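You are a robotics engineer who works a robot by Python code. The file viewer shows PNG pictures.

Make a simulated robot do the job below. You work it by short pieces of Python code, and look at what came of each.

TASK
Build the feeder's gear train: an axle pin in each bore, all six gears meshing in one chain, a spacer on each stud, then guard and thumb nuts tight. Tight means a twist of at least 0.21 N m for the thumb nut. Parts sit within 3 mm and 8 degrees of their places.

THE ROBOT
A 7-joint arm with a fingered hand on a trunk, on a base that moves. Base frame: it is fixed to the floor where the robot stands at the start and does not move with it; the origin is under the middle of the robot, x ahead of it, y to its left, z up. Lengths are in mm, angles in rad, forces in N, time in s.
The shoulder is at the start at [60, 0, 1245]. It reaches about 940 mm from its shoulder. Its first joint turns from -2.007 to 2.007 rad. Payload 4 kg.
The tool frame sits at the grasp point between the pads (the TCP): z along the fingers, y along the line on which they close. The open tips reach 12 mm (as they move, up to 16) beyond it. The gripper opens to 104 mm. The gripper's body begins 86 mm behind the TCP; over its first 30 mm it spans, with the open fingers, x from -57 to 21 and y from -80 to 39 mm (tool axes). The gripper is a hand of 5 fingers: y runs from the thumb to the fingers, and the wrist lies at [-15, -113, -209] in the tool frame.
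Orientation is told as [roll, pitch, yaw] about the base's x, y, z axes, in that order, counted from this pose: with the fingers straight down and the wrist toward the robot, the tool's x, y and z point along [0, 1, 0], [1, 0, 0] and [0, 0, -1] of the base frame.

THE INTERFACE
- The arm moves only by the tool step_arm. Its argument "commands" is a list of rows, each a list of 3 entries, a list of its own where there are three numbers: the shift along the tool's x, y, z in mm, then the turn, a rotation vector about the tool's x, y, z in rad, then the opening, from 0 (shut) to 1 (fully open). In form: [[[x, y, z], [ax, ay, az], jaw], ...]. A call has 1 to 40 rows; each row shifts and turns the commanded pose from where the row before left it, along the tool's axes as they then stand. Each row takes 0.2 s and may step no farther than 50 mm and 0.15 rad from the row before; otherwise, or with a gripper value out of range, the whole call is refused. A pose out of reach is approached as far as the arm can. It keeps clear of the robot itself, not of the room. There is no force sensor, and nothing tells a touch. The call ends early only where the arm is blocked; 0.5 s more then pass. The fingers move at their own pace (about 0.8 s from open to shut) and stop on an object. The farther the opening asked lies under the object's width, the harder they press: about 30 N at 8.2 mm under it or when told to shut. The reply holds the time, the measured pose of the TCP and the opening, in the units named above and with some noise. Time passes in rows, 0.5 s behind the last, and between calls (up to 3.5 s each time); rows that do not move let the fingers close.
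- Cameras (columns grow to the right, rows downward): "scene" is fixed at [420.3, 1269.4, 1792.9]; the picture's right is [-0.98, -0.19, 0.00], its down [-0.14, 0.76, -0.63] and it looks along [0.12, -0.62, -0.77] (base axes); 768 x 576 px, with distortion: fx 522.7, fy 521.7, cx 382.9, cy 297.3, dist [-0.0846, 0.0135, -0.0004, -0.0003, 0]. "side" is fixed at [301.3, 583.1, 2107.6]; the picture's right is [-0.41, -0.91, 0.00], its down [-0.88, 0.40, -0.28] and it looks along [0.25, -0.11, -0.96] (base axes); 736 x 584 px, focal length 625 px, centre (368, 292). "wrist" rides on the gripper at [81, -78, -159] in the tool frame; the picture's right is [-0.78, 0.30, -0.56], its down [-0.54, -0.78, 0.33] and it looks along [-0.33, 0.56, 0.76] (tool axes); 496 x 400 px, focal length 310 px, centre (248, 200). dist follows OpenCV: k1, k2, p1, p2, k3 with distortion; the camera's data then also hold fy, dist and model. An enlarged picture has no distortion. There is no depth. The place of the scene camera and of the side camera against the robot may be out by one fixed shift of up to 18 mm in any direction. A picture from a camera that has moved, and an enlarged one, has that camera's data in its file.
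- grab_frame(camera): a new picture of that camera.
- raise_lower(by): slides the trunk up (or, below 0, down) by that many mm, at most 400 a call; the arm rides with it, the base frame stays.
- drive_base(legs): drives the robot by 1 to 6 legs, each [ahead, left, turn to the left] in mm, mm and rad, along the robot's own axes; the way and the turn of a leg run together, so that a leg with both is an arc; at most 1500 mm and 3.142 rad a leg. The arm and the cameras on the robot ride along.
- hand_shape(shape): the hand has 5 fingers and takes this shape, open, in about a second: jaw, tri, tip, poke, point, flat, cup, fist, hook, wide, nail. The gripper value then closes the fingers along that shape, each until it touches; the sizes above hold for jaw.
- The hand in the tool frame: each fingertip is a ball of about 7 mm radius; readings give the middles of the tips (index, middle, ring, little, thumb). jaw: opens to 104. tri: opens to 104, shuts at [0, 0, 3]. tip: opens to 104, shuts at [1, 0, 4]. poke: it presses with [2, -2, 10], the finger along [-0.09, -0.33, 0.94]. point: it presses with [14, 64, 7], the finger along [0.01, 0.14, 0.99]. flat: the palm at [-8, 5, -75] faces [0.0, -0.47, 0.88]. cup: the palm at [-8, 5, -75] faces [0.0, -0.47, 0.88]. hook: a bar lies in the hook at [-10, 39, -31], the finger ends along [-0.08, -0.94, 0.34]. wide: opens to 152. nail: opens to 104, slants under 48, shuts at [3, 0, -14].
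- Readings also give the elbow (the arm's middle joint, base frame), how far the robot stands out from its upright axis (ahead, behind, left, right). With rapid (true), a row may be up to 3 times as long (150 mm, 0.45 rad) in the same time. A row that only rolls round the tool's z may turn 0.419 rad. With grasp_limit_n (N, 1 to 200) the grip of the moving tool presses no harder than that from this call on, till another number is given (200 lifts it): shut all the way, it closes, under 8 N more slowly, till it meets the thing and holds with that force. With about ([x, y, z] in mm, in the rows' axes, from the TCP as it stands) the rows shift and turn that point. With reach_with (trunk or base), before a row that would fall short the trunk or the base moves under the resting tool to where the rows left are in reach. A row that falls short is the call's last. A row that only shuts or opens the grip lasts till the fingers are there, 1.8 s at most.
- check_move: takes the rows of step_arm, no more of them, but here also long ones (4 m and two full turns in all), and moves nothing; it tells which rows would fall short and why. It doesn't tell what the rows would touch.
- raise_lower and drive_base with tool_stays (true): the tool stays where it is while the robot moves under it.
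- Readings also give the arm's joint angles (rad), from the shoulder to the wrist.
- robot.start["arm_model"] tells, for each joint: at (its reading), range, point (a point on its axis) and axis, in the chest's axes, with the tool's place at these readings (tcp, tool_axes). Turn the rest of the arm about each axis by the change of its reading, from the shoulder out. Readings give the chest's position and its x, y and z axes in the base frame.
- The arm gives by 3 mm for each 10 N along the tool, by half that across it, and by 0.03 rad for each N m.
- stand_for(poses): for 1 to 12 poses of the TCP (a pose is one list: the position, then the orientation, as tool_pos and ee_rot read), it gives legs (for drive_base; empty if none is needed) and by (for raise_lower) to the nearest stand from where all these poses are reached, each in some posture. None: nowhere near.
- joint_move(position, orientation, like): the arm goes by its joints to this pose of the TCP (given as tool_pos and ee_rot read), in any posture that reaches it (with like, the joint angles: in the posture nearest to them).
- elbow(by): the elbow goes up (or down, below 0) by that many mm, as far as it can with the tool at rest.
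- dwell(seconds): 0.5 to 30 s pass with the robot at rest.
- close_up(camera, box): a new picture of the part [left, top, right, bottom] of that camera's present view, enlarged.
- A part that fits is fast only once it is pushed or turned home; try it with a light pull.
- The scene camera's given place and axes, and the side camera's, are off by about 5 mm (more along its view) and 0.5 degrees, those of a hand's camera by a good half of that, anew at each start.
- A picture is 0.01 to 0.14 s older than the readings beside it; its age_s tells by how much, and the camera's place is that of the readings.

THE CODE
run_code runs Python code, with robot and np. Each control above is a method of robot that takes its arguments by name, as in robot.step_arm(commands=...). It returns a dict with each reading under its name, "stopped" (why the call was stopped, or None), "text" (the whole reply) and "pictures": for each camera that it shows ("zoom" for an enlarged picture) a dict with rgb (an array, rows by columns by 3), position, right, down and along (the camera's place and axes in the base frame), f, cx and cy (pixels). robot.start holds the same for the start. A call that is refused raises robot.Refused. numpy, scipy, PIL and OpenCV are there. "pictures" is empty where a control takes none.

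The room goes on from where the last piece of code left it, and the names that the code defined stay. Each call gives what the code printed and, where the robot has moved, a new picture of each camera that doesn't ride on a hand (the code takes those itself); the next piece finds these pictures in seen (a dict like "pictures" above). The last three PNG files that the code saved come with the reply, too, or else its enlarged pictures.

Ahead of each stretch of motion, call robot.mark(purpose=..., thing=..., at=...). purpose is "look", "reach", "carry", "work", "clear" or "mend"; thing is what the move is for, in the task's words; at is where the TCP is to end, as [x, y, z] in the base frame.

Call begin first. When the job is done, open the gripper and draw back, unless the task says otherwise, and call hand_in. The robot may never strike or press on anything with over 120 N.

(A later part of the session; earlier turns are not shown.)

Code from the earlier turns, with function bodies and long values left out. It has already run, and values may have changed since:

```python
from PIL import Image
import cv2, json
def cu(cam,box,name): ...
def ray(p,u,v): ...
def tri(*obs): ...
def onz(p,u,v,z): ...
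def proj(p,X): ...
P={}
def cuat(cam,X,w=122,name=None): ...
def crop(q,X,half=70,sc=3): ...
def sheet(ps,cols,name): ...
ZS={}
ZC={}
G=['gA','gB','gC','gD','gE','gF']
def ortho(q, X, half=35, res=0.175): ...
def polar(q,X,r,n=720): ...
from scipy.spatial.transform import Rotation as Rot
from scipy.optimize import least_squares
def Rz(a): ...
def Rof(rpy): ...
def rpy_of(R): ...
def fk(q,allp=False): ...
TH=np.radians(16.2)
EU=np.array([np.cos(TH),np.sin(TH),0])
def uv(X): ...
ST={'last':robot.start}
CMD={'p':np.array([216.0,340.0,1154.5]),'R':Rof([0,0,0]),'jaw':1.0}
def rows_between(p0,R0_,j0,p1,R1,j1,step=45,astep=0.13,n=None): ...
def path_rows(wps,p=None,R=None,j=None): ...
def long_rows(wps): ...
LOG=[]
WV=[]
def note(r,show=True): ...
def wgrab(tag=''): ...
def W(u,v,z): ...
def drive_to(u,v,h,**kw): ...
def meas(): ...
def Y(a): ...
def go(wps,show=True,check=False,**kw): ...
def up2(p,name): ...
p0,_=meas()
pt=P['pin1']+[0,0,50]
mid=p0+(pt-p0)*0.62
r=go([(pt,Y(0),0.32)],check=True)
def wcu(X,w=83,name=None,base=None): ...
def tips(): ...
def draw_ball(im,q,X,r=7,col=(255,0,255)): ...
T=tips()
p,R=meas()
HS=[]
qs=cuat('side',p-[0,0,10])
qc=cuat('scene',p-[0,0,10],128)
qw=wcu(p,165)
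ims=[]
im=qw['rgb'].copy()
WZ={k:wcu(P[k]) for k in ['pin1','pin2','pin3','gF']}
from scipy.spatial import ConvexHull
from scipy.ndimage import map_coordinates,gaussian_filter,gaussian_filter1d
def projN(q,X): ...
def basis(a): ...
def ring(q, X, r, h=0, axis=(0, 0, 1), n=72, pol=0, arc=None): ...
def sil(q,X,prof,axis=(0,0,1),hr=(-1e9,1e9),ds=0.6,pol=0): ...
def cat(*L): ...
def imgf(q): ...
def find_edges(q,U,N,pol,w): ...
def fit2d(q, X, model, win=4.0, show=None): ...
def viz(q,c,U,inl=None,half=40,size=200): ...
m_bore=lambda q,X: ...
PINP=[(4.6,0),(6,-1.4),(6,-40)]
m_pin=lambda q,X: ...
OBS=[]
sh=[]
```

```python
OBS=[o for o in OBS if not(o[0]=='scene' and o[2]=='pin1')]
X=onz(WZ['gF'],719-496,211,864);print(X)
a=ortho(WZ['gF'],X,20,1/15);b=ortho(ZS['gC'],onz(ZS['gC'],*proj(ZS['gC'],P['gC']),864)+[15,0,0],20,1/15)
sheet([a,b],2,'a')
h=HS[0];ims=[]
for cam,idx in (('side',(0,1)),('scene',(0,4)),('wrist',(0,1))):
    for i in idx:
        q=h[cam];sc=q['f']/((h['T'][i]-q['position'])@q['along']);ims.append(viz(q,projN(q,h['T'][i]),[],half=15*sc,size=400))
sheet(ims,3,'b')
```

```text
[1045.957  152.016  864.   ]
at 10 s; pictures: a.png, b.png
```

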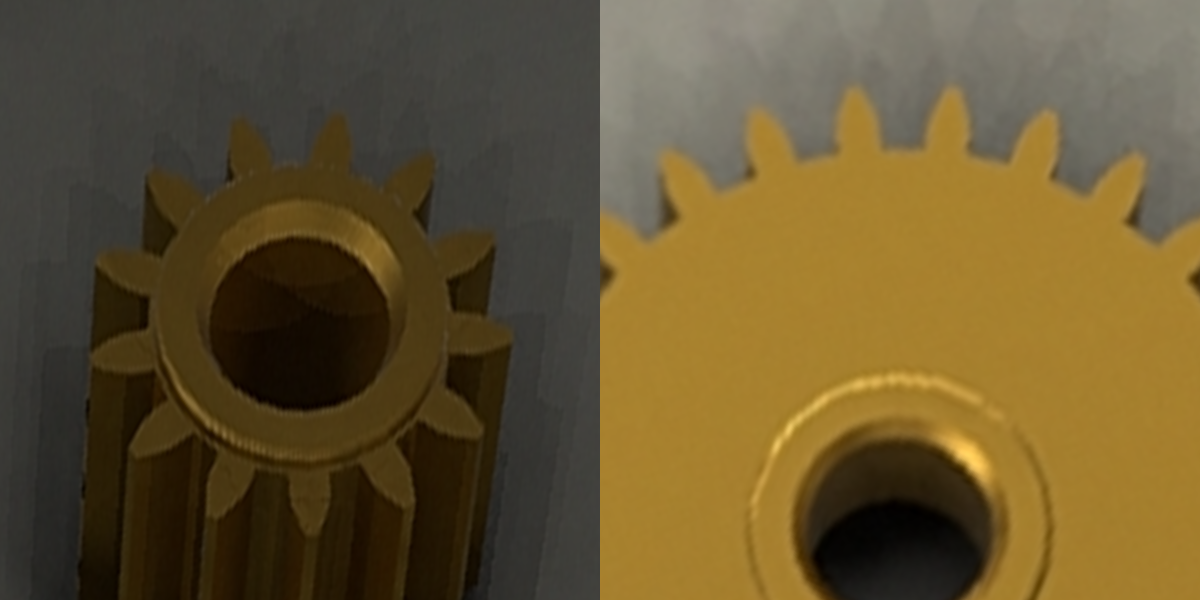

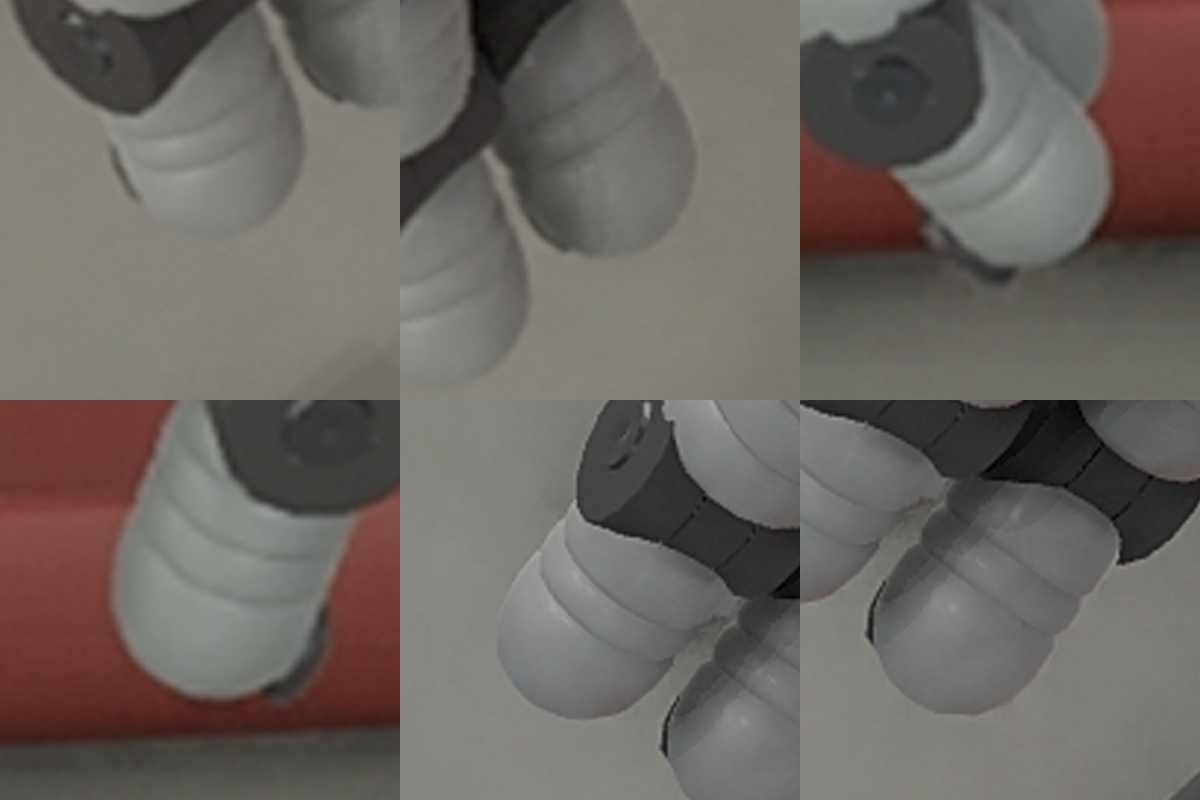

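```python
NT=dict(gA=15,gB=19,gC=28,gD=22,gE=25,gF=13)
TP=[(-2.3,1.3),(-1.4,1.42),(-0.5,1.3),(0.4,1.0),(1.2,0.62),(1.75,0.3)]
def teeth(q,X,z,ph,R=np.eye(3),mask=None):
    Pp=[];Tn=[]
    for k in range(z):
        a=ph+2*np.pi*k/z;er=np.array([np.cos(a),np.sin(a),0]);et=np.array([-np.sin(a),np.cos(a),0])
        pl=[(z+r)*er-t*et for r,t in TP]+[(z+r)*er+t*et for r,t in TP[::-1]]
        for p0,p1 in zip(pl[:-1],pl[1:]): Pp.append((p0+p1)/2);Tn.append(p1-p0)
        a+=np.pi/z;Pp.append((z-2.4)*np.array([np.cos(a),np.sin(a),0]));Tn.append(np.array([-np.sin(a),np.cos(a),0]))
    Pp=np.array(Pp)@R.T+X;Tn=np.array(Tn)@R.T;Tn/=np.linalg.norm(Tn,axis=1)[:,None]
    T2=projN(q,Pp+.01*Tn)-projN(q,Pp);N=np.stack([-T2[:,1],T2[:,0]],1);N/=np.linalg.norm(N,axis=1)[:,None]
    m=np.ones(len(Pp),bool) if mask is None else mask(Pp)
    return Pp[m],N[m],np.zeros(m.sum())
def fit_gear(q,X,z,win=3,show=None,mask=None,ph0=None,R=np.eye(3)):
    best=None
    phs=np.arange(8)/8*2*np.pi/z if ph0 is None else [ph0]
    for ph in phs:
        c,rms,inl,_=fit2d(q,X,lambda q,X:teeth(q,X,z,ph,R,mask),win)
        if best is None or inl>best[0]:best=(inl,ph,c)
    _,ph,c=best;sh=c-projN(q,X);sc=q['f']/((X-q['position'])@q['along'])
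    for ww in (.7,.5,.4,.3):
        Pp,N,pol=teeth(q,X,z,ph,R,mask);U=projN(q,Pp);dU=(projN(q,Pp+1e-3*np.cross(R[:,2],Pp-X))-U)/1e-3
        d,wt=find_edges(q,U+sh,N,pol,max(1.2,ww*sc));J=np.c_[N,(N*dU).sum(1)];x=np.zeros(3)
        for it in range(6):
            e=d-J@x;w2=wt/(1+(e/max(.5,.12*sc))**2);x=np.linalg.solve((J*w2[:,None]).T@J+1e-3*np.eye(3),(J*w2[:,None]).T@d)
        sh=sh+x[:2];ph+=x[2]
    inl=(np.abs(d-J@x)<max(.8,.25*sc))&(wt>.3);c=projN(q,X)+sh
    if show is not None: show.append(viz(q,c,U+sh,inl,half=np.abs(U+sh-c).max()*1.15,size=300))
    return c,ph%(2*np.pi/z),inl.mean()
sh=[];PH={}
for k in G:
    for cam,q in (('side',ZS[k]),('scene',ZC[k]),('wrist',WZ.get(k))):
        if q is None or (cam=='scene' and k in('gE','gF')):continue
        X=P[k] if cam!='wrist' else np.array([1046,152,864.])
        c,ph,inl=fit_gear(q,X,NT[k],win=4,show=sh);print(k,cam,np.degrees(ph).round(2),inl.round(2));OBS.append((cam,q,k,c,.1));PH[k]=ph
sheet(sh,4,'a')
SPP=[(7.6,0),(8,-.4),(8,-26)]
m_sp=lambda q,X:sil(q,X,SPP,hr=(-20,0),pol=1)
m_nut=lambda q,X:cat(ring(q,X,14.7,0),ring(q,X,4.3,-.5,n=36,pol=1))
STP=[(3,0),(4,-1.2),(4,-40)]
m_stud=lambda q,X:sil(q,X,STP,hr=(-36,0))
sh=[]
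for ks,m in ((['sp1','sp2','sp3'],m_sp),(['n1','n2','n3'],m_nut),(['s1top','s2top','s3top'],m_stud)):
    for cam,Z in (('side',ZS),('scene',ZC)):
        for k in ks:
            c,*e=fit2d(Z[k],P[k],m,show=sh);OBS.append((cam,Z[k],k,c,.2));print(cam,k,np.array(e))
sheet(sh,6,'b')
```

```text
gA side 6.18 0.57
gA scene 3.34 0.58
gB side 7.15 0.96
gB scene 6.54 0.95
gC side 5.95 0.99
gC scene 5.39 0.97
gD side 12.14 0.98
gD scene 11.59 0.97
gE side 1.42 1.0
gF side 17.23 0.58
gF wrist 17.05 0.85
side sp1 [0.143 0.515 0.031]
side sp2 [0.129 0.582 0.012]
side sp3 [0.144 0.464 0.048]
scene sp1 [0.124 0.614 0.044]
scene sp2 [0.107 0.582 0.046]
scene sp3 [0.114 0.642 0.016]
side n1 [ 0.142  0.769 -0.03 ]
side n2 [ 0.125  0.741 -0.003]
side n3 [ 0.121  0.843 -0.021]
scene n1 [ 0.133  0.889 -0.004]
scene n2 [0.129 0.778 0.02 ]
scene n3 [ 0.112  0.88  -0.003]
side s1top [ 0.088  0.843 -0.018]
side s2top [0.105 0.897 0.025]
side s3top [0.11  0.911 0.044]
scene s1top [ 0.145  0.83  -0.016]
scene s2top [ 0.134  0.869 -0.001]
scene s3top [ 0.114  0.825 -0.023]
at 10 s; pictures: a.png, b.png
```

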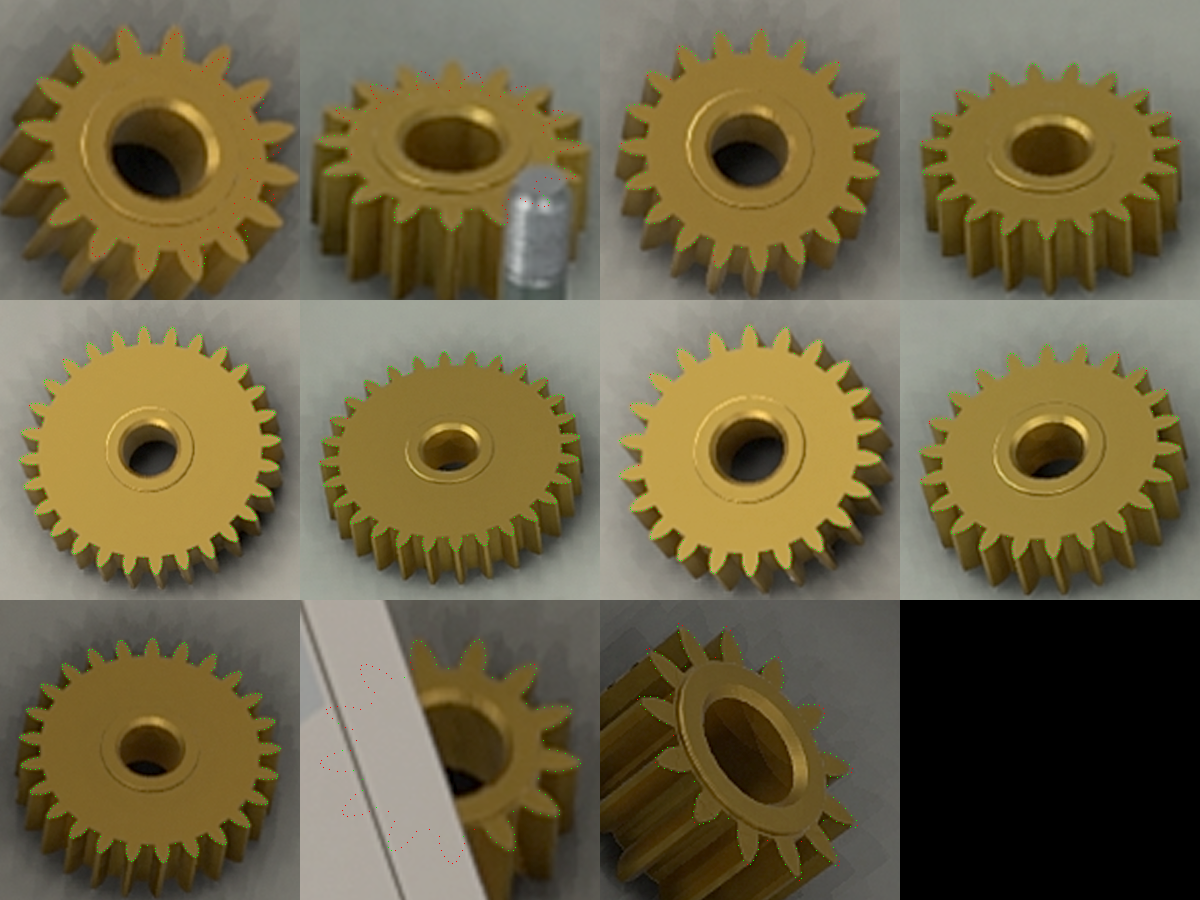

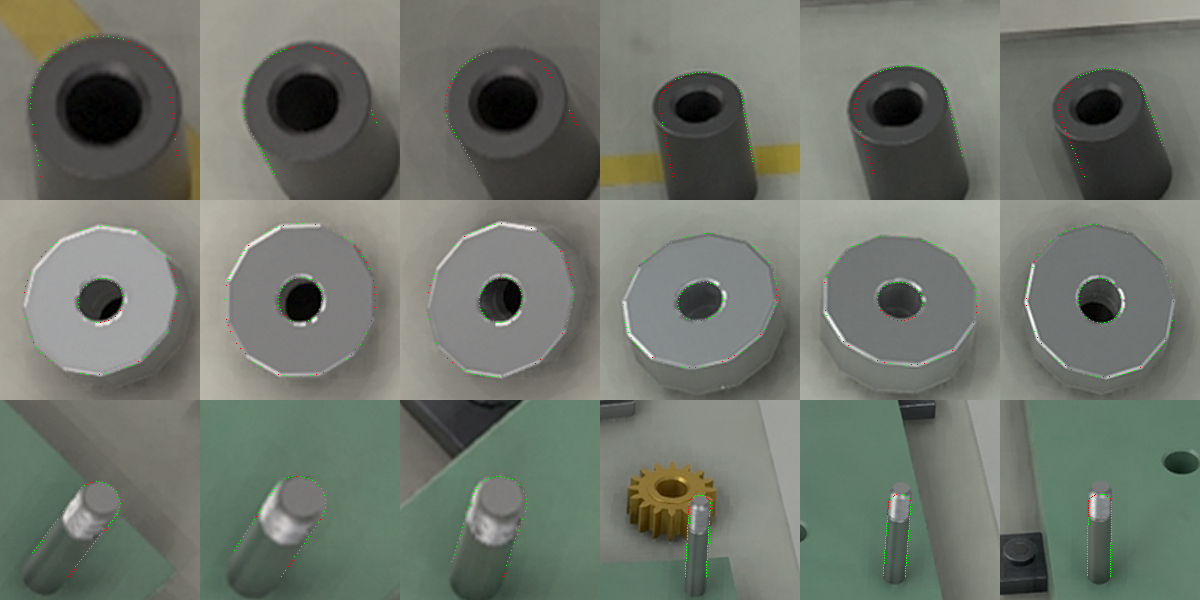

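```python
NT['gA']=16
OBS=[o for o in OBS if o[2] not in('gA','sp1','sp2','sp3')]
sh=[]
for cam,q in (('side',ZS['gA']),('scene',ZC['gA'])):
    c,ph,inl=fit_gear(q,P['gA'],16,win=4);print(cam,np.degrees(ph),inl);OBS.append((cam,q,'gA',c,.1));PH['gA']=ph
SPP=[(8.6,0),(9,-.4),(9,-26)]
m_sp=lambda q,X:sil(q,X,SPP,hr=(-20,0),pol=1)
for cam,Z in (('side',ZS),('scene',ZC)):
    for k in ['sp1','sp2','sp3']:
        c,*e=fit2d(Z[k],P[k],m_sp,show=sh);OBS.append((cam,Z[k],k,c,.15));print(cam,k,np.array(e))
# fingertips (hand-read offsets, px of 13.33/mm)
FT=[]
h=HS[0]
for cam,i,o in (('side',0,(12,-53)),('side',1,(4,-36)),('scene',0,(19,-26)),('scene',4,(5,6)),('wrist',0,(-13,30)),('wrist',1,(-39,25))):
    q=h[cam];sc=q['f']/((h['T'][i]-q['position'])@q['along']);FT.append((cam,q,h['T'][i],projN(q,h['T'][i])+np.array(o)/13.33*sc,1.0))
CAL=dict(side=np.zeros(6),scene=np.zeros(6),wrist=np.zeros(6))
def cor(q,cam,c=None,extra=None):
    c=CAL[cam] if c is None else c
    if 'raw' in q: q=q['raw']
    A=np.stack([q['right'],q['down'],q['along']],1).astype(float);U_,_,V_=np.linalg.svd(A);A=U_@V_
    pos=q['position']+A@c[:3];A=A@Rot.from_rotvec(c[3:]).as_matrix()
    if extra is not None: pos=pos+extra[:3];A=Rot.from_rotvec(extra[3:]).as_matrix()@A
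    o=dict(q);o.update(position=pos,right=A[:,0],down=A[:,1],along=A[:,2],raw=q,cam=cam);return o
GROUPS=[['b%d'%i for i in range(1,7)],['pin%d'%i for i in range(1,7)],G,['sp1','sp2','sp3'],['n1','n2','n3'],['s1top','s2top','s3top']]
def BA(verbose=True):
    keys=sorted({o[2] for o in OBS});views=sorted({o[1]['read']['clock'] for o in OBS+FT if o[0]=='wrist'})
    def unpack(x):
        c={n:x[6*i:6*i+6]*[1,1,1,.001,.001,.001] for i,n in enumerate(('side','scene','wrist'))}
        ex={t:x[18+6*i:24+6*i]*[1,1,1,.001,.001,.001] for i,t in enumerate(views)};o=18+6*len(views)
        return c,ex,{k:x[o+3*i:o+3*i+3] for i,k in enumerate(keys)}
    def res(x,det=False):
        c,ex,X=unpack(x);r=[];cache={}
        for cam,q,k,uv_,s in OBS+FT:
            if id(q) not in cache: cache[id(q)]=cor(q,cam,c[cam],ex[q['read']['clock']] if cam=='wrist' else None)
            qq=cache[id(q)];Xk=X[k] if isinstance(k,str) else k
            r.append((projN(qq,Xk)-uv_)*((Xk-qq['position'])@qq['along'])/qq['f']/s)
        if det:return r
        r+= [x[0:6]/[10,10,10,7,7,7],x[6:12]/[10,10,10,7,7,7],x[12:18]/[2,2,2,4,4,4]]
        for i in range(len(views)): r.append(x[18+6*i:24+6*i]/[.3,.3,.3,1,1,1])
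        for g in GROUPS:
            z=np.array([X[k][2] for k in g if k in X]);r.append((z-z.mean())/.1)
        return np.concatenate(r)
    x0=np.concatenate([CAL[n]*[1,1,1,1e3,1e3,1e3] for n in('side','scene','wrist')]+[np.zeros(6*len(views))]+[P[k] for k in keys])
    s=least_squares(res,x0,loss='soft_l1',f_scale=2);c,ex,X=unpack(s.x);CAL.update(c);P.update({k:v.copy() for k,v in X.items()})
    if verbose:
        for n in c:print(n,c[n][:3],np.degrees(c[n][3:]))
        for t in ex:print(t,ex[t][:3],ex[t][3:]*1e3)
        for o,r in zip(OBS+FT,res(s.x,True)):
            if np.linalg.norm(r)>2 or not isinstance(o[2],str):print(o[0],o[2],r*o[4])
        print('cost',s.cost,len(s.fun))
    return ex
BA()
for k in sorted(P):print(k,P[k].round(2))
print([np.linalg.norm((P['b%d'%i]-P['b%d'%(i+1)])[:2]).round(2) for i in range(1,6)])
```

```text
side 8.98004964224691 0.984375
scene 8.367854971656383 0.859375
side sp1 [ 0.122  0.887 -0.047]
side sp2 [ 0.098  0.887 -0.04 ]
side sp3 [ 0.117  0.824 -0.039]
scene sp1 [ 0.19   0.943 -0.096]
scene sp2 [ 0.163  0.964 -0.082]
scene sp3 [ 0.164  0.812 -0.076]
side [6.398 9.71  8.894] [ 0.34  -0.218 -0.134]
scene [ 7.15  -0.206  7.475] [ 0.083 -0.201 -0.665]
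wrist [ 1.883 -2.603 -4.857] [-0.109  0.088  0.339]
9.5 [0.005 0.022 0.092] [ 0.073 -0.041 -0.326]
side s1top [0.627 0.048]
side s3top [-0.084  0.468]
scene s1top [-0.333  3.165]
scene s3top [-0.208 -0.655]
side [833.961 141.855 929.746] [-0.5    0.554]
side [839.871 124.201 929.548] [ 0.211 -0.72 ]
scene [833.961 141.855 929.746] [-0.23   0.307]
scene [790.675 119.419 930.351] [ 1.168 -1.605]
wrist [833.961 141.855 929.746] [-1.035 -0.406]
wrist [839.871 124.201 929.548] [ 0.662 -0.339]
cost 60.58984593811587 173
b1 [597.82 113.94 871.42]
b2 [571.93 141.81 871.45]
b3 [580.93 187.88 871.5 ]
b4 [553.17 213.84 871.51]
b5 [563.9  253.44 871.48]
b6 [530.72 286.7  871.5 ]
benchFR [ 597.31 -213.7   846.83]
chucktop [531.27 476.08 924.42]
corner [664.54  95.21 870.17]
corner2 [593.54 341.39 867.4 ]
gA [577.03  12.21 862.67]
gB [688.1  272.42 862.65]
gC [714.27 553.35 862.67]
gD [761.47 692.38 862.67]
gE [1037.3    64.29  862.67]
gF [1054.21  150.76  862.67]
gh1 [786.72 793.71 857.38]
gh2 [743.24 940.47 857.42]
gh3 [ 811.25 1028.53  857.  ]
knob [798.96 910.77 881.6 ]
n1 [726.71 780.27 864.86]
n2 [413.66 644.26 864.86]
n3 [388.1  966.94 864.85]
pin1 [809.62 128.84 889.73]
pin2 [795.18 176.47 889.72]
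pin3 [780.53 224.11 889.68]
pin4 [766.16 271.74 889.73]
pin5 [751.5  319.51 889.75]
pin6 [737.39 366.89 889.73]
redtop [955.14  51.79 866.7 ]
s1top [557.11  83.11 907.71]
s2top [512.65 230.33 907.61]
s3top [582.05 317.28 907.6 ]
sign_botL [791.94 568.51 853.39]
sign_botR [907.6  170.1  854.81]
sign_topL [ 939.47  616.2  1107.46]
sign_topR [1047.72  213.92 1114.98]
sp1 [792.48 435.75 874.18]
sp2 [795.08 622.15 874.18]
sp3 [892.98 644.97 874.18]
[np.float64(38.04), np.float64(46.94), np.float64(38.01), np.float64(41.02), np.float64(46.98)]
at 10 s; pictures: none, as the robot has not moved
```

```python
OBS=[o for o in OBS if not(o[2] in('s1top','s3top','s2top') and o[0]=='scene')]
def addw(p,ks,win=6,sg=.35,sh=None):
    q=cor(p,'wrist')
    for k in ks:
        if k[0]=='g':
            z=NT[k];c,rms,inl,_=fit2d(q,P[k],lambda q,X:teeth(q,X,z,PH[k]),win,show=sh)
        else:
            m=m_bore if k[0]=='b' else m_pin if k[0]=='p' else m_nut if k[0]=='n' else m_sp if k[:2]=='sp' else m_stud
            c,rms,inl,_=fit2d(q,P[k],m,win,show=sh)
        d=(P[k]-q['position'])@q['along']/q['f']
        print(p['tag'],k,((c-projN(q,P[k]))*d).round(2),round(inl,2));OBS.append(('wrist',p,k,c,sg*d))
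sh=[]
addw(WV[2],['b6','b5','b4','b3','gB','gC','sp1','pin6','pin5'],sh=sh)
addw(WV[1],['n2','gD','gC','sp2','sp3','n1'],sh=sh)
addw(WV[0],['b6','b5','gB','gC','sp1','gE'],sh=sh)
sheet(sh,7,'a')
```

```text
mid b6 [-2.75  1.84] 1.0
mid b5 [-2.4   2.11] 1.0
mid b4 [-2.3   2.34] 1.0
mid b3 [-2.1   2.64] 1.0
mid gB [-1.68  1.73] 0.84
mid gC [-2.26 -0.57] 0.97
mid sp1 [-4.02  3.33] 0.87
mid pin6 [-1.68  0.82] 0.8
mid pin5 [-1.44  1.25] 0.78
stand1 n2 [-3.18 -2.36] 0.94
stand1 gD [-1.36 -2.05] 0.72
stand1 gC [-2.08 -1.45] 0.76
stand1 sp2 [-2.78 -0.29] 1.0
stand1 sp3 [-7.84  4.89] 0.95
stand1 n1 [-1.3  -2.78] 1.0
start b6 [-1.88  1.72] 1.0
start b5 [-1.78  1.98] 1.0
start gB [-1.81  2.61] 0.76
start gC [-1.58  1.58] 0.87
start sp1 [-2.05  2.54] 1.0
start gE [-0.33  3.95] 0.69
at 10 s; pictures: a.png
```

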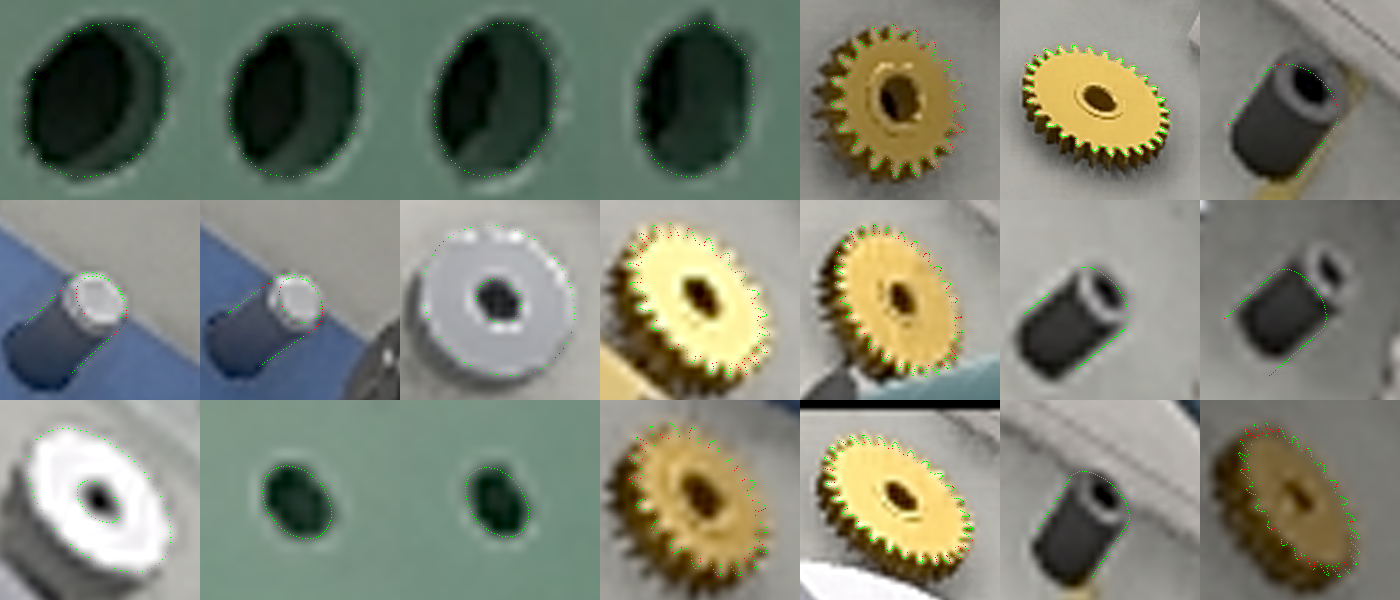

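```python
OBS=[o for o in OBS if not(o[0]=='wrist' and ((o[1].get('tag'),o[2]) in(('mid','sp1'),('stand1','sp3'),('start','gE'))))]
BA()
for k in ['b1','b3','b6','pin1','pin2','pin6','gA','gC','gF','s1top','s2top','s3top','sp1','n1']:print(k,P[k].round(2))
p,R=meas();print('pin1 in tool',R.T@(P['pin1']-p))
print([np.linalg.norm((P['b%d'%i]-P['b%d'%(i+1)])[:2]).round(2) for i in range(1,6)])
```

```text
side [4.446 8.051 2.494] [ 0.219 -0.187 -0.048]
scene [5.558 1.969 0.694] [ 0.093 -0.118 -0.601]
wrist [ 1.648 -2.709 -4.88 ] [-0.026  0.173  0.29 ]
0.0 [-0.005  0.066  0.12 ] [ 0.493 -1.057  0.478]
3.1 [-0.144 -0.101 -0.073] [-0.716  1.011 -0.09 ]
7.1 [ 0.478  0.063 -0.   ] [-0.063 -1.507  0.69 ]
9.5 [-0.22   0.003  0.042] [ 0.076  1.027 -1.711]
side [833.961 141.855 929.746] [-0.546  0.615]
side [839.871 124.201 929.548] [ 0.093 -0.648]
scene [833.961 141.855 929.746] [-0.154  0.311]
scene [790.675 119.419 930.351] [ 1.012 -1.604]
wrist [833.961 141.855 929.746] [-0.914 -0.485]
wrist [839.871 124.201 929.548] [ 0.767 -0.425]
cost 31.605446503368277 221
b1 [596.79 113.93 870.99]
b3 [579.95 188.23 871.05]
b6 [529.68 287.61 871.05]
pin1 [809.64 128.73 889.3 ]
pin2 [795.19 176.5  889.3 ]
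pin6 [737.49 367.89 889.3 ]
gA [575.71  11.76 862.23]
gC [714.54 555.37 862.21]
gF [1054.95  150.56  862.23]
s1top [556.18  83.61 907.7 ]
s2top [511.57 230.87 907.7 ]
s3top [581.72 318.02 907.7 ]
sp1 [792.95 437.   873.61]
n1 [727.39 783.43 864.66]
pin1 in tool [ 3.312 -3.88  44.196]
[np.float64(38.2), np.float64(47.17), np.float64(38.18), np.float64(41.23), np.float64(47.2)]
at 10 s; pictures: none, as the robot has not moved
```

```python
g=P['pin1']-2*EU;g[2]=885
r=go([(g+[0,0,12],Y(0),0.27),(g,Y(0),0.22)],check=True)
p,R=meas();print('pin1 in tool',R.T@(P['pin1']-p))
def shut(j=0,lim=None,show=True):
    kw={} if lim is None else dict(grasp_limit_n=lim)
    r=note(robot.step_arm(commands=[[[0,0,0],[0,0,0],j]],**kw),show);CMD['jaw']=j
    if show:print('   tips',r['fingertips'][0],r['fingertips'][1],r['fingertips'][4])
    return r
r=shut(0,15);print(r['text'])
def views(X,ww=124):
    wgrab();qs=cor(cuat('side',X),'side');qc=cor(cuat('scene',X,128),'scene');qw=cor(wcu(X,ww,base=cor(WV[-1],'wrist')),'wrist');return qs,qc,qw
def show3(V,X,name,half=35,marks=None,size=400):
    ims=[]
    for q in V:
        sc=q['f']/((X-q['position'])@q['along'])
        ims.append(viz(q,projN(q,X),[] if marks is None else projN(q,marks(q)),half=half*sc,size=size))
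    if name: sheet(ims,len(ims),name)
    return ims
V=views(P['pin1']-[0,0,10]);show3(V,P['pin1']-[0,0,10],'a',marks=lambda q:m_pin(q,P['pin1'])[0]);
```

```text
t 10.5 pos [805.8, 132.1, 886.8] rot [-0.002, -0.002, 0.28] w 22.1 stopped None q [0.78, 1.203, 0.349, 1.358, -2.384, -0.129, 1.682] base [130.6, 210.3, 0.288]
   err [-1.92   3.923  1.8  ] tips [9.0, 17.4, 4.3] [-9.7, 17.4, 3.6] [1.1, -14.0, 1.9]
pin1 in tool [-4.301  2.766 -2.482]
t 11.9 pos [805.8, 132.2, 886.6] rot [0.0, -0.002, 0.28] w 4.8 stopped None q [0.78, 1.203, 0.349, 1.358, -2.384, -0.127, 1.684] base [130.5, 210.3, 0.288]
   tips [7.5, 4.4, 3.2] [-9.3, 10.3, 3.8] [-0.5, -9.6, 2.6]
clock: 11.9
tool_pos: [805.8, 132.2, 886.6]
ee_rot: [0.0, -0.002, 0.28]
gripper_width: 4.8
shape: tri
fingertips: [[7.5, 4.4, 3.2], [-9.3, 10.3, 3.8], [-25.0, -7.1, -57.0], [-35.5, -7.9, -62.5], [-0.5, -9.6, 2.6]]
joint angles: [0.78, 1.203, 0.349, 1.358, -2.384, -0.127, 1.684]
elbow: [480.7, 70.0, 1370.6]
joints allow a turn about the tool's z of: [2.618, -1.396]
trunk travel left (down, up): [-825.0, 165.0]
robot x, y, heading: [130.5, 210.3, 0.288]
stands out: [672.0, 276.0, 276.0, 326.0]
chest position: [137.0, 207.4, 1244.4]
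chest axes: [[0.9591, 0.2829, -0.0018], [-0.2829, 0.9591, 0.0007], [0.0019, -0.0001, 1.0]]
at 12 s; pictures: scene, side, a.png
```

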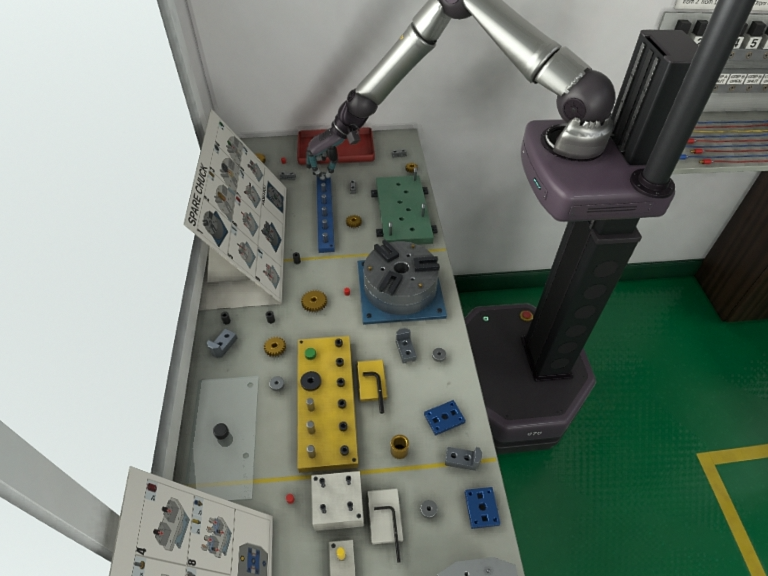

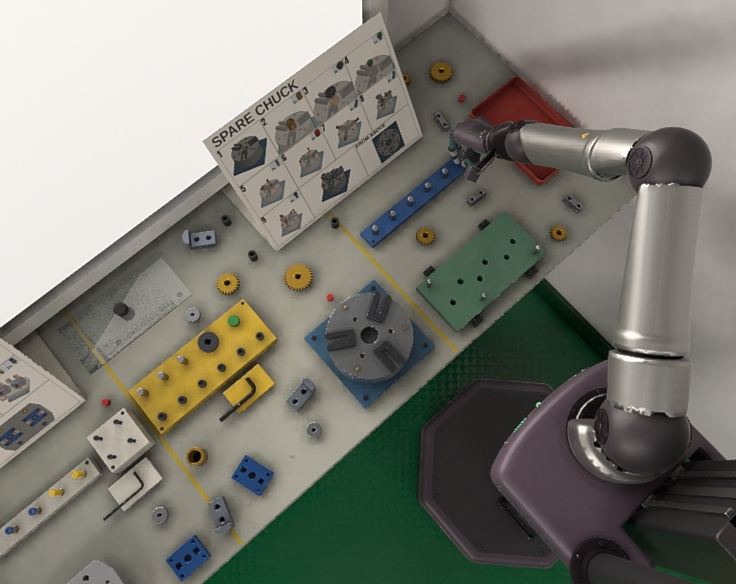

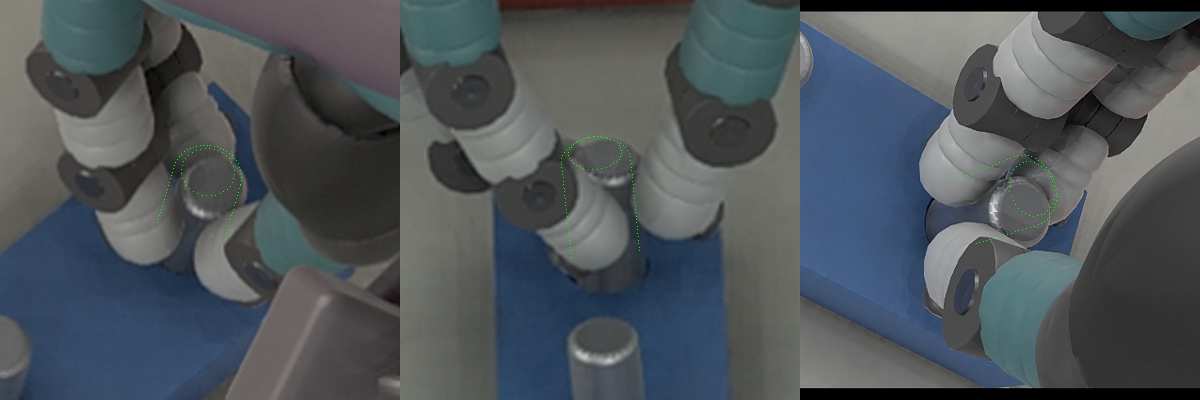

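```python
CMD['p']=np.array([805.9,132.0,886.6]);CMD['R']=Rof([-0.001,-0.002,0.2795])
def send(poses,check=True,show=True,**kw):
    # poses: list of (p,R,jaw), one per row, in my commanded frame
    p,R=CMD['p'].copy(),CMD['R'].copy();rows=[]
    for p1,R1,j in poses:
        rows.append([(R.T@(np.array(p1,float)-p)).tolist(),Rot.from_matrix(R.T@R1).as_rotvec().tolist(),float(np.clip(j,0,1))]);p,R=np.array(p1,float),R1
    if check:
        t=robot.check_move(commands=rows)['text'].split('\n')[0]
        if not t.startswith('every row'): raise Exception(t)
    r=note(robot.step_arm(commands=rows,**kw),show);CMD.update(p=p,R=R,jaw=poses[-1][2])
    if show: print('   err',np.array(r['tool_pos'])-p,'rot err mrad',(Rot.from_matrix(Rof(r['ee_rot'])@R.T).as_rotvec()*1e3).round(1),'tips',r['fingertips'][0],r['fingertips'][1],r['fingertips'][4],'rows',len(rows))
    return r
def slerp(Ra,Rb,s): return Ra@Rot.from_rotvec(s*Rot.from_matrix(Ra.T@Rb).as_rotvec()).as_matrix()
def line(p1,R1=None,j1=None,step=45,frm=None,astep=.13):
    p0,Ra,j0=frm or (CMD['p'],CMD['R'],CMD['jaw']);p1=np.array(p1,float);R1=Ra if R1 is None else R1;j1=j0 if j1 is None else j1
    n=max(1,int(np.ceil(max(np.linalg.norm(p1-p0)/step,np.linalg.norm(Rot.from_matrix(Ra.T@R1).as_rotvec())/astep)-1e-9)))
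    return [(p0+(p1-p0)*(i+1)/n,slerp(Ra,R1,(i+1)/n),j0+(j1-j0)*(i+1)/n) for i in range(n)]
def curve(via,R1=None,j1=None,frm=None,vmax=44,v0=12,v1=10,acc=13,rad=30,rs=(.12,.9),js=(0.1,.8)):
    # rounded polyline through via, eased in and out
    p0,Ra,j0=frm or (CMD['p'],CMD['R'],CMD['jaw']);R1=Ra if R1 is None else R1;j1=j0 if j1 is None else j1
    Q=[np.array(p0,float)]+[np.array(v,float) for v in via];pts=[Q[0]]
    for i in range(1,len(Q)-1):
        a,b=Q[i-1]-Q[i],Q[i+1]-Q[i];la,lb=np.linalg.norm(a),np.linalg.norm(b)
        A=Q[i]+a/la*min(rad,la*.5);B=Q[i]+b/lb*min(rad*1.5,lb*.5) if lb>la else Q[i]+b/lb*min(rad,lb*.5)
        pts+=[(1-t)**2*A+2*t*(1-t)*Q[i]+t*t*B for t in np.linspace(0,1,12)]
    pts.append(Q[-1]);pts=np.array(pts);s=np.r_[0,np.cumsum(np.linalg.norm(np.diff(pts,axis=0),axis=1))];L=s[-1]
    ang=np.linalg.norm(Rot.from_matrix(Ra.T@R1).as_rotvec())
    if ang>1e-6: vmax=min(vmax,0.14*L*(rs[1]-rs[0])/ang)
    for n in range(1,200):
        i=np.arange(n);st=np.minimum(vmax,np.minimum(v0+acc*i,v1+acc*(n-1-i)))
        if st.sum()>=L:break
    ss=np.cumsum(st)*L/st.sum();out=[]
    for x in ss:
        f=x/L;out.append((np.array([np.interp(x,s,pts[:,k]) for k in range(3)]),slerp(Ra,R1,np.clip((f-rs[0])/(rs[1]-rs[0]),0,1)),j0+(j1-j0)*np.clip((f-js[0])/(js[1]-js[0]),0,1)))
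    return out
def Z(p,z): p=np.array(p,float).copy();p[2]=z;return p
robot.mark(purpose='carry',thing='axle pin',at=Z(P['b6'],893).tolist())
tgt=P['b6']-Y(0)@np.array([-4.5,0,0])
r=send(curve([Z(CMD['p'],945),Z(tgt,950),Z(tgt,922)],Y(0),v0=9))
p,R=meas();X=p+R@[-4.5,0,17]
V=views(X);show3(V,X,'a');
```

```text
t 14.9 pos [526.7, 288.2, 924.0] rot [0.001, 0.002, 0.282] w 3.8 stopped None q [1.11, 1.183, 0.853, 2.4, -2.745, 0.812, 1.901] base [130.5, 210.3, 0.288]
   err [-1.726 -3.732  2.   ] rot err mrad [ 0.4  2.2 -0.7] tips [7.9, 0.9, 1.4] [-5.8, 11.4, 3.5] [-0.6, -8.8, 1.4] rows 12
at 15 s; pictures: scene, side, a.png
```

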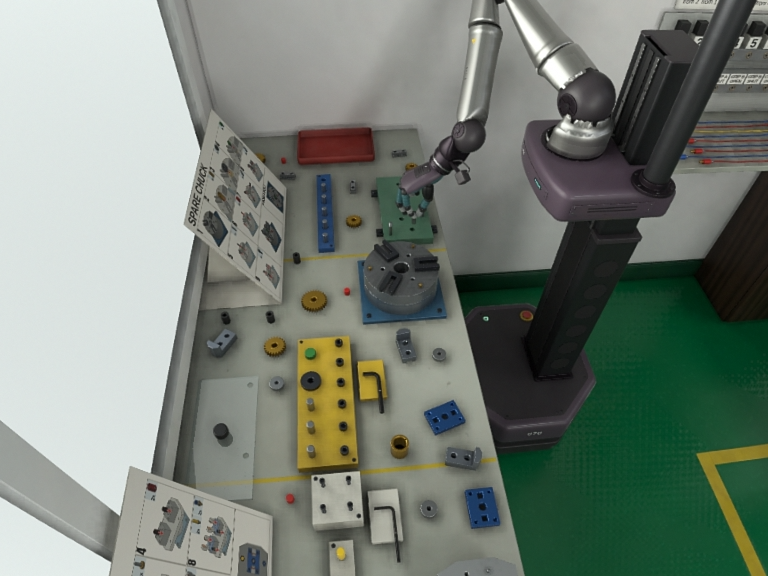

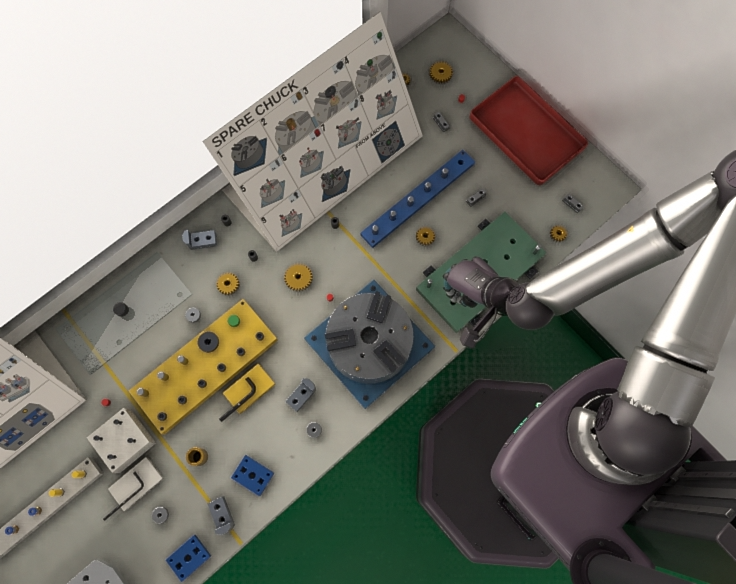

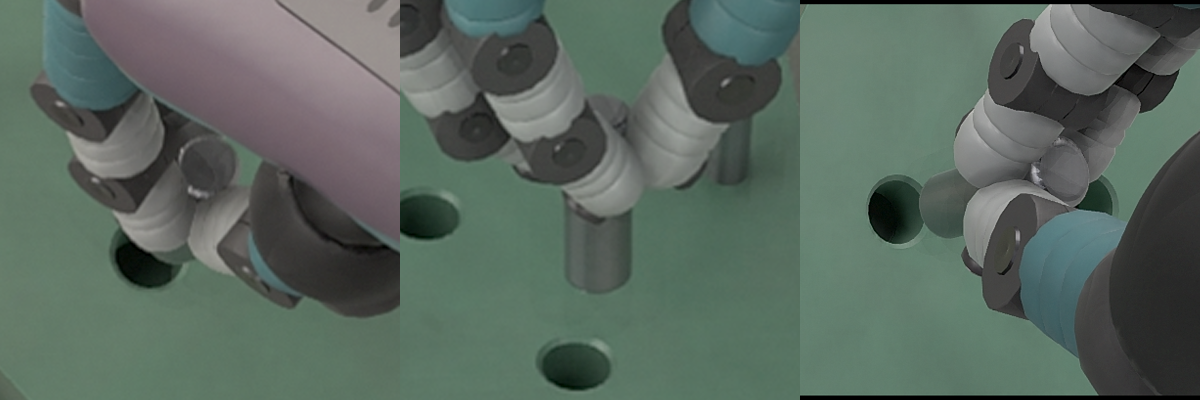

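```python
def occluders():
    p,R=meas();t=[np.array(a) for a in ST['last']['fingertips']];S_=[]
    for i in (0,1):
        a=t[i];b=a+[0,10,-14];c=b+[0,10,-22];d=c+[0,2,-35];S_+=[(a,b,7.8),(b,c,9.5),(c,d,9.5)]
    a=t[4];b=a+[0,-9,-17];c=b+[0,-3,-25];d=np.array([0,-35,-75.]);S_+=[(a,b,8),(b,c,10),(c+[0,0,-10],d,17)]
    return [(p+R@a,p+R@b,r) for a,b,r in S_]
def visible(q,Pp,occ):
    o=q['position'];D=Pp-o;L=np.linalg.norm(D,axis=1);D=D/L[:,None];m=np.ones(len(Pp),bool)
    for a,b,r in occ:
        for t in np.linspace(0,1,8):
            c=a+(b-a)*t-o;s=D@c;d=np.sqrt(np.maximum(c@c-s*s,0));m&=~((d<r)&(s<L+3))
    return m
def fit3d(V,X,ax,model,occ=(),wins=(2.5,1.8,1.2,.8,.6,.45,.4),tilt_sig=.1,name=None,half=30,cen=None,wts=None,quiet=False,zsig=None):
    X=np.array(X,float);ax=np.array(ax,float);X0=X.copy();ax0=ax.copy()
    for w in wins:
        Js=[];ds=[];ws=[];keep=[]
        for iq,q in enumerate(V):
            Pp,N,pol=model(q,X,ax);m=visible(q,Pp,occ);Pp,N,pol=Pp[m],N[m],pol[m]
            if not len(Pp): keep.append((np.zeros((0,2)),0));continue
            U=projN(q,Pp);sc=q['f']/((X-q['position'])@q['along']);d,wt=find_edges(q,U,N,pol,max(1.3,w*sc))
            mv=[np.tile(e,(len(Pp),1)) for e in np.eye(3)]+[np.cross(e,Pp-X) for e in np.eye(3)[:2]]
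            Js.append(np.stack([((projN(q,Pp+1e-3*m_)-U)*N).sum(1)/1e-3/sc for m_ in mv],1));ds.append(d/sc);ws.append(wt*(1 if wts is None else wts[iq]));keep.append((U,len(U)))
        J=np.vstack(Js);d=np.concatenate(ds);wt=np.concatenate(ws);x=np.zeros(5)
        Pr=np.diag([1/9,1/9,1/9 if zsig is None else 1/zsig**2,1/tilt_sig**2,1/tilt_sig**2])*.3**2;x0=np.r_[X0-X,np.cross(ax,ax0)[:2]]
        for it in range(8):
            e=d-J@x;w2=wt/(1+(e/max(.15,w*.3))**2);H=(J*w2[:,None]).T@J+Pr;x=np.linalg.solve(H,(J*w2[:,None]).T@d+Pr@x0)
        X=X+x[:3];ax=Rot.from_rotvec([x[3],x[4],0]).apply(ax)
    inl=(np.abs(d-J@x)<.25)&(wt>.2);sd=np.sqrt(np.diag(np.linalg.inv(H)))*.3;o=0;ims=[];fr=[]
    for q,(U,n) in zip(V,keep):
        c=X if cen is None else X+ax*cen;sc=q['f']/((c-q['position'])@q['along']);ims.append(viz(q,projN(q,c),U,inl[o:o+n],half=half*sc,size=400));fr.append((int(inl[o:o+n].sum()),n));o+=n
    if name: sheet(ims,len(ims),name)
    if not quiet: print('fit',X.round(2),'tilt deg',np.degrees(ax[:2]).round(2),'inl',fr,'sd',sd[:3].round(2),np.degrees(sd[3:]).round(2))
    ST['ims']=ims
    return X,ax
PIN2=[(4.6,0),(6,-1.4),(6,-38.6),(4.6,-40)]
def m_pin3(q,X,ax): return cat(sil(q,X,PIN2,ax,ds=.5),ring(q,X,4.6,0,ax,n=36))
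def pix(q,X,x,y,half=35,size=400):
    sc=q['f']/((X-q['position'])@q['along']);return (q,*(projN(q,X)+(np.array([x,y])/size*2-1)*half*sc))
top,e=tri(pix(V[0],X,208,160),pix(V[2],X,263,172));bot,e2=tri(pix(V[1],X,198,280),pix(V[2],X,148,205));print(top,e,bot,e2,np.linalg.norm(top-bot))
ax=(top-bot)/np.linalg.norm(top-bot)
T1,A1=fit3d(V,top,ax,m_pin3,occluders(),name='a',cen=-20)
p,R=meas();print('tool top',R.T@(T1-p),'bot',R.T@(T1-40*A1-p))
sh=[]
for q in V:
    for k in ('b6','b5'):
        c,*e=fit2d(q,P[k],m_bore,show=sh,win=2);print(q['cam'],k,(c-projN(q,P[k]))*((P[k]-q['position'])@q['along'])/q['f'],np.array(e))
```

```text
[530.29  283.808 924.684] [np.float64(0.010181982750217602), np.float64(0.010181982750435217)] [527.439 286.506 891.213] [np.float64(0.5757898493862527), np.float64(0.5757898493864472)] 33.700614672518
fit [528.61 285.33 928.24] tilt deg [ 2.15 -1.21] inl [(29, 48), (63, 101), (46, 72)] sd [0.08 0.13 0.13] [0.28 0.17]
tool top [-3.286  1.03  -4.249] bot [-2.099 -0.098 35.718]
side b6 [ 0.081 -0.126] [ 0.109  0.611 -0.036]
side b5 [-1.684  0.891] [ 9.     0.    -0.002]
scene b6 [-0.057 -0.145] [ 0.096  1.    -0.079]
scene b5 [-0.017 -0.097] [ 0.127  1.    -0.092]
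wrist b6 [0.004 0.157] [ 0.048  0.875 -0.037]
wrist b5 [-0.139  0.225] [0.046 0.292 0.001]
at 15 s; pictures: a.png
```

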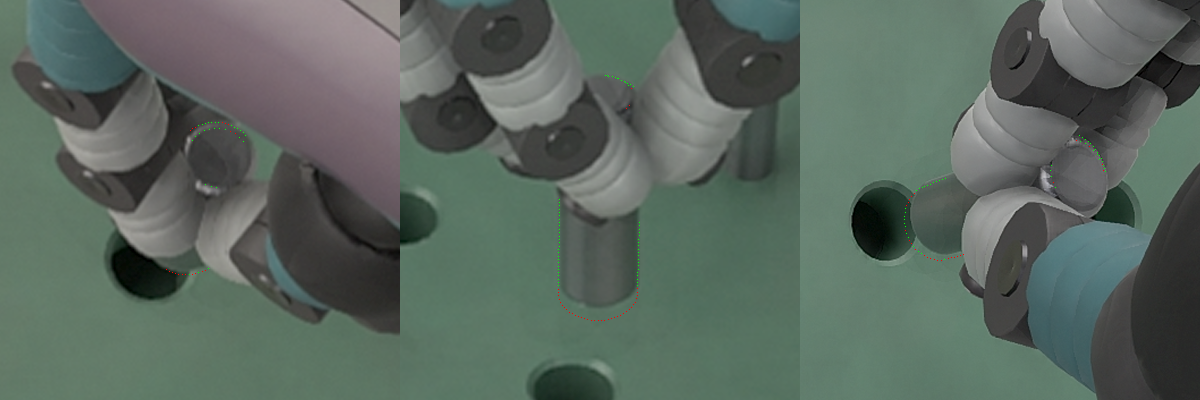

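```python
for L in (33,34,35,36,37,38):
    PL=L;PIN2=[(4.6,0),(6,-1.4),(6,-L+1.4),(4.6,-L)];print(L,end=' ')
    T1,A1=fit3d(V,np.array([528.6,285.3,928.2]),np.array([.03,-.02,1]),m_pin3,occluders(),name='L%d'%L if L in(35,36,37) else None,cen=-18,half=24)
```

```text
33 fit [529.36 284.16 924.38] tilt deg [ 4.31 -5.  ] inl [(21, 29), (78, 84), (41, 55)] sd [0.13 0.15 0.13] [0.32 0.29]
34 fit [529.19 284.58 925.38] tilt deg [ 3.79 -3.92] inl [(27, 33), (77, 86), (39, 60)] sd [0.1  0.14 0.13] [0.3  0.22]
35 fit [529.88 283.83 926.32] tilt deg [ 5.03 -5.28] inl [(27, 44), (74, 91), (53, 65)] sd [0.1  0.1  0.12] [0.24 0.21]
36 fit [528.74 284.85 927.59] tilt deg [ 2.74 -3.35] inl [(36, 45), (80, 91), (50, 69)] sd [0.08 0.12 0.11] [0.24 0.18]
37 fit [528.58 285.36 928.37] tilt deg [ 2.24 -2.04] inl [(39, 48), (90, 93), (62, 67)] sd [0.07 0.11 0.1 ] [0.21 0.15]
38 fit [528.39 285.66 929.2 ] tilt deg [ 1.8  -1.23] inl [(34, 49), (77, 97), (51, 66)] sd [0.08 0.12 0.13] [0.24 0.16]
at 15 s; pictures: L35.png, L36.png, L37.png
```

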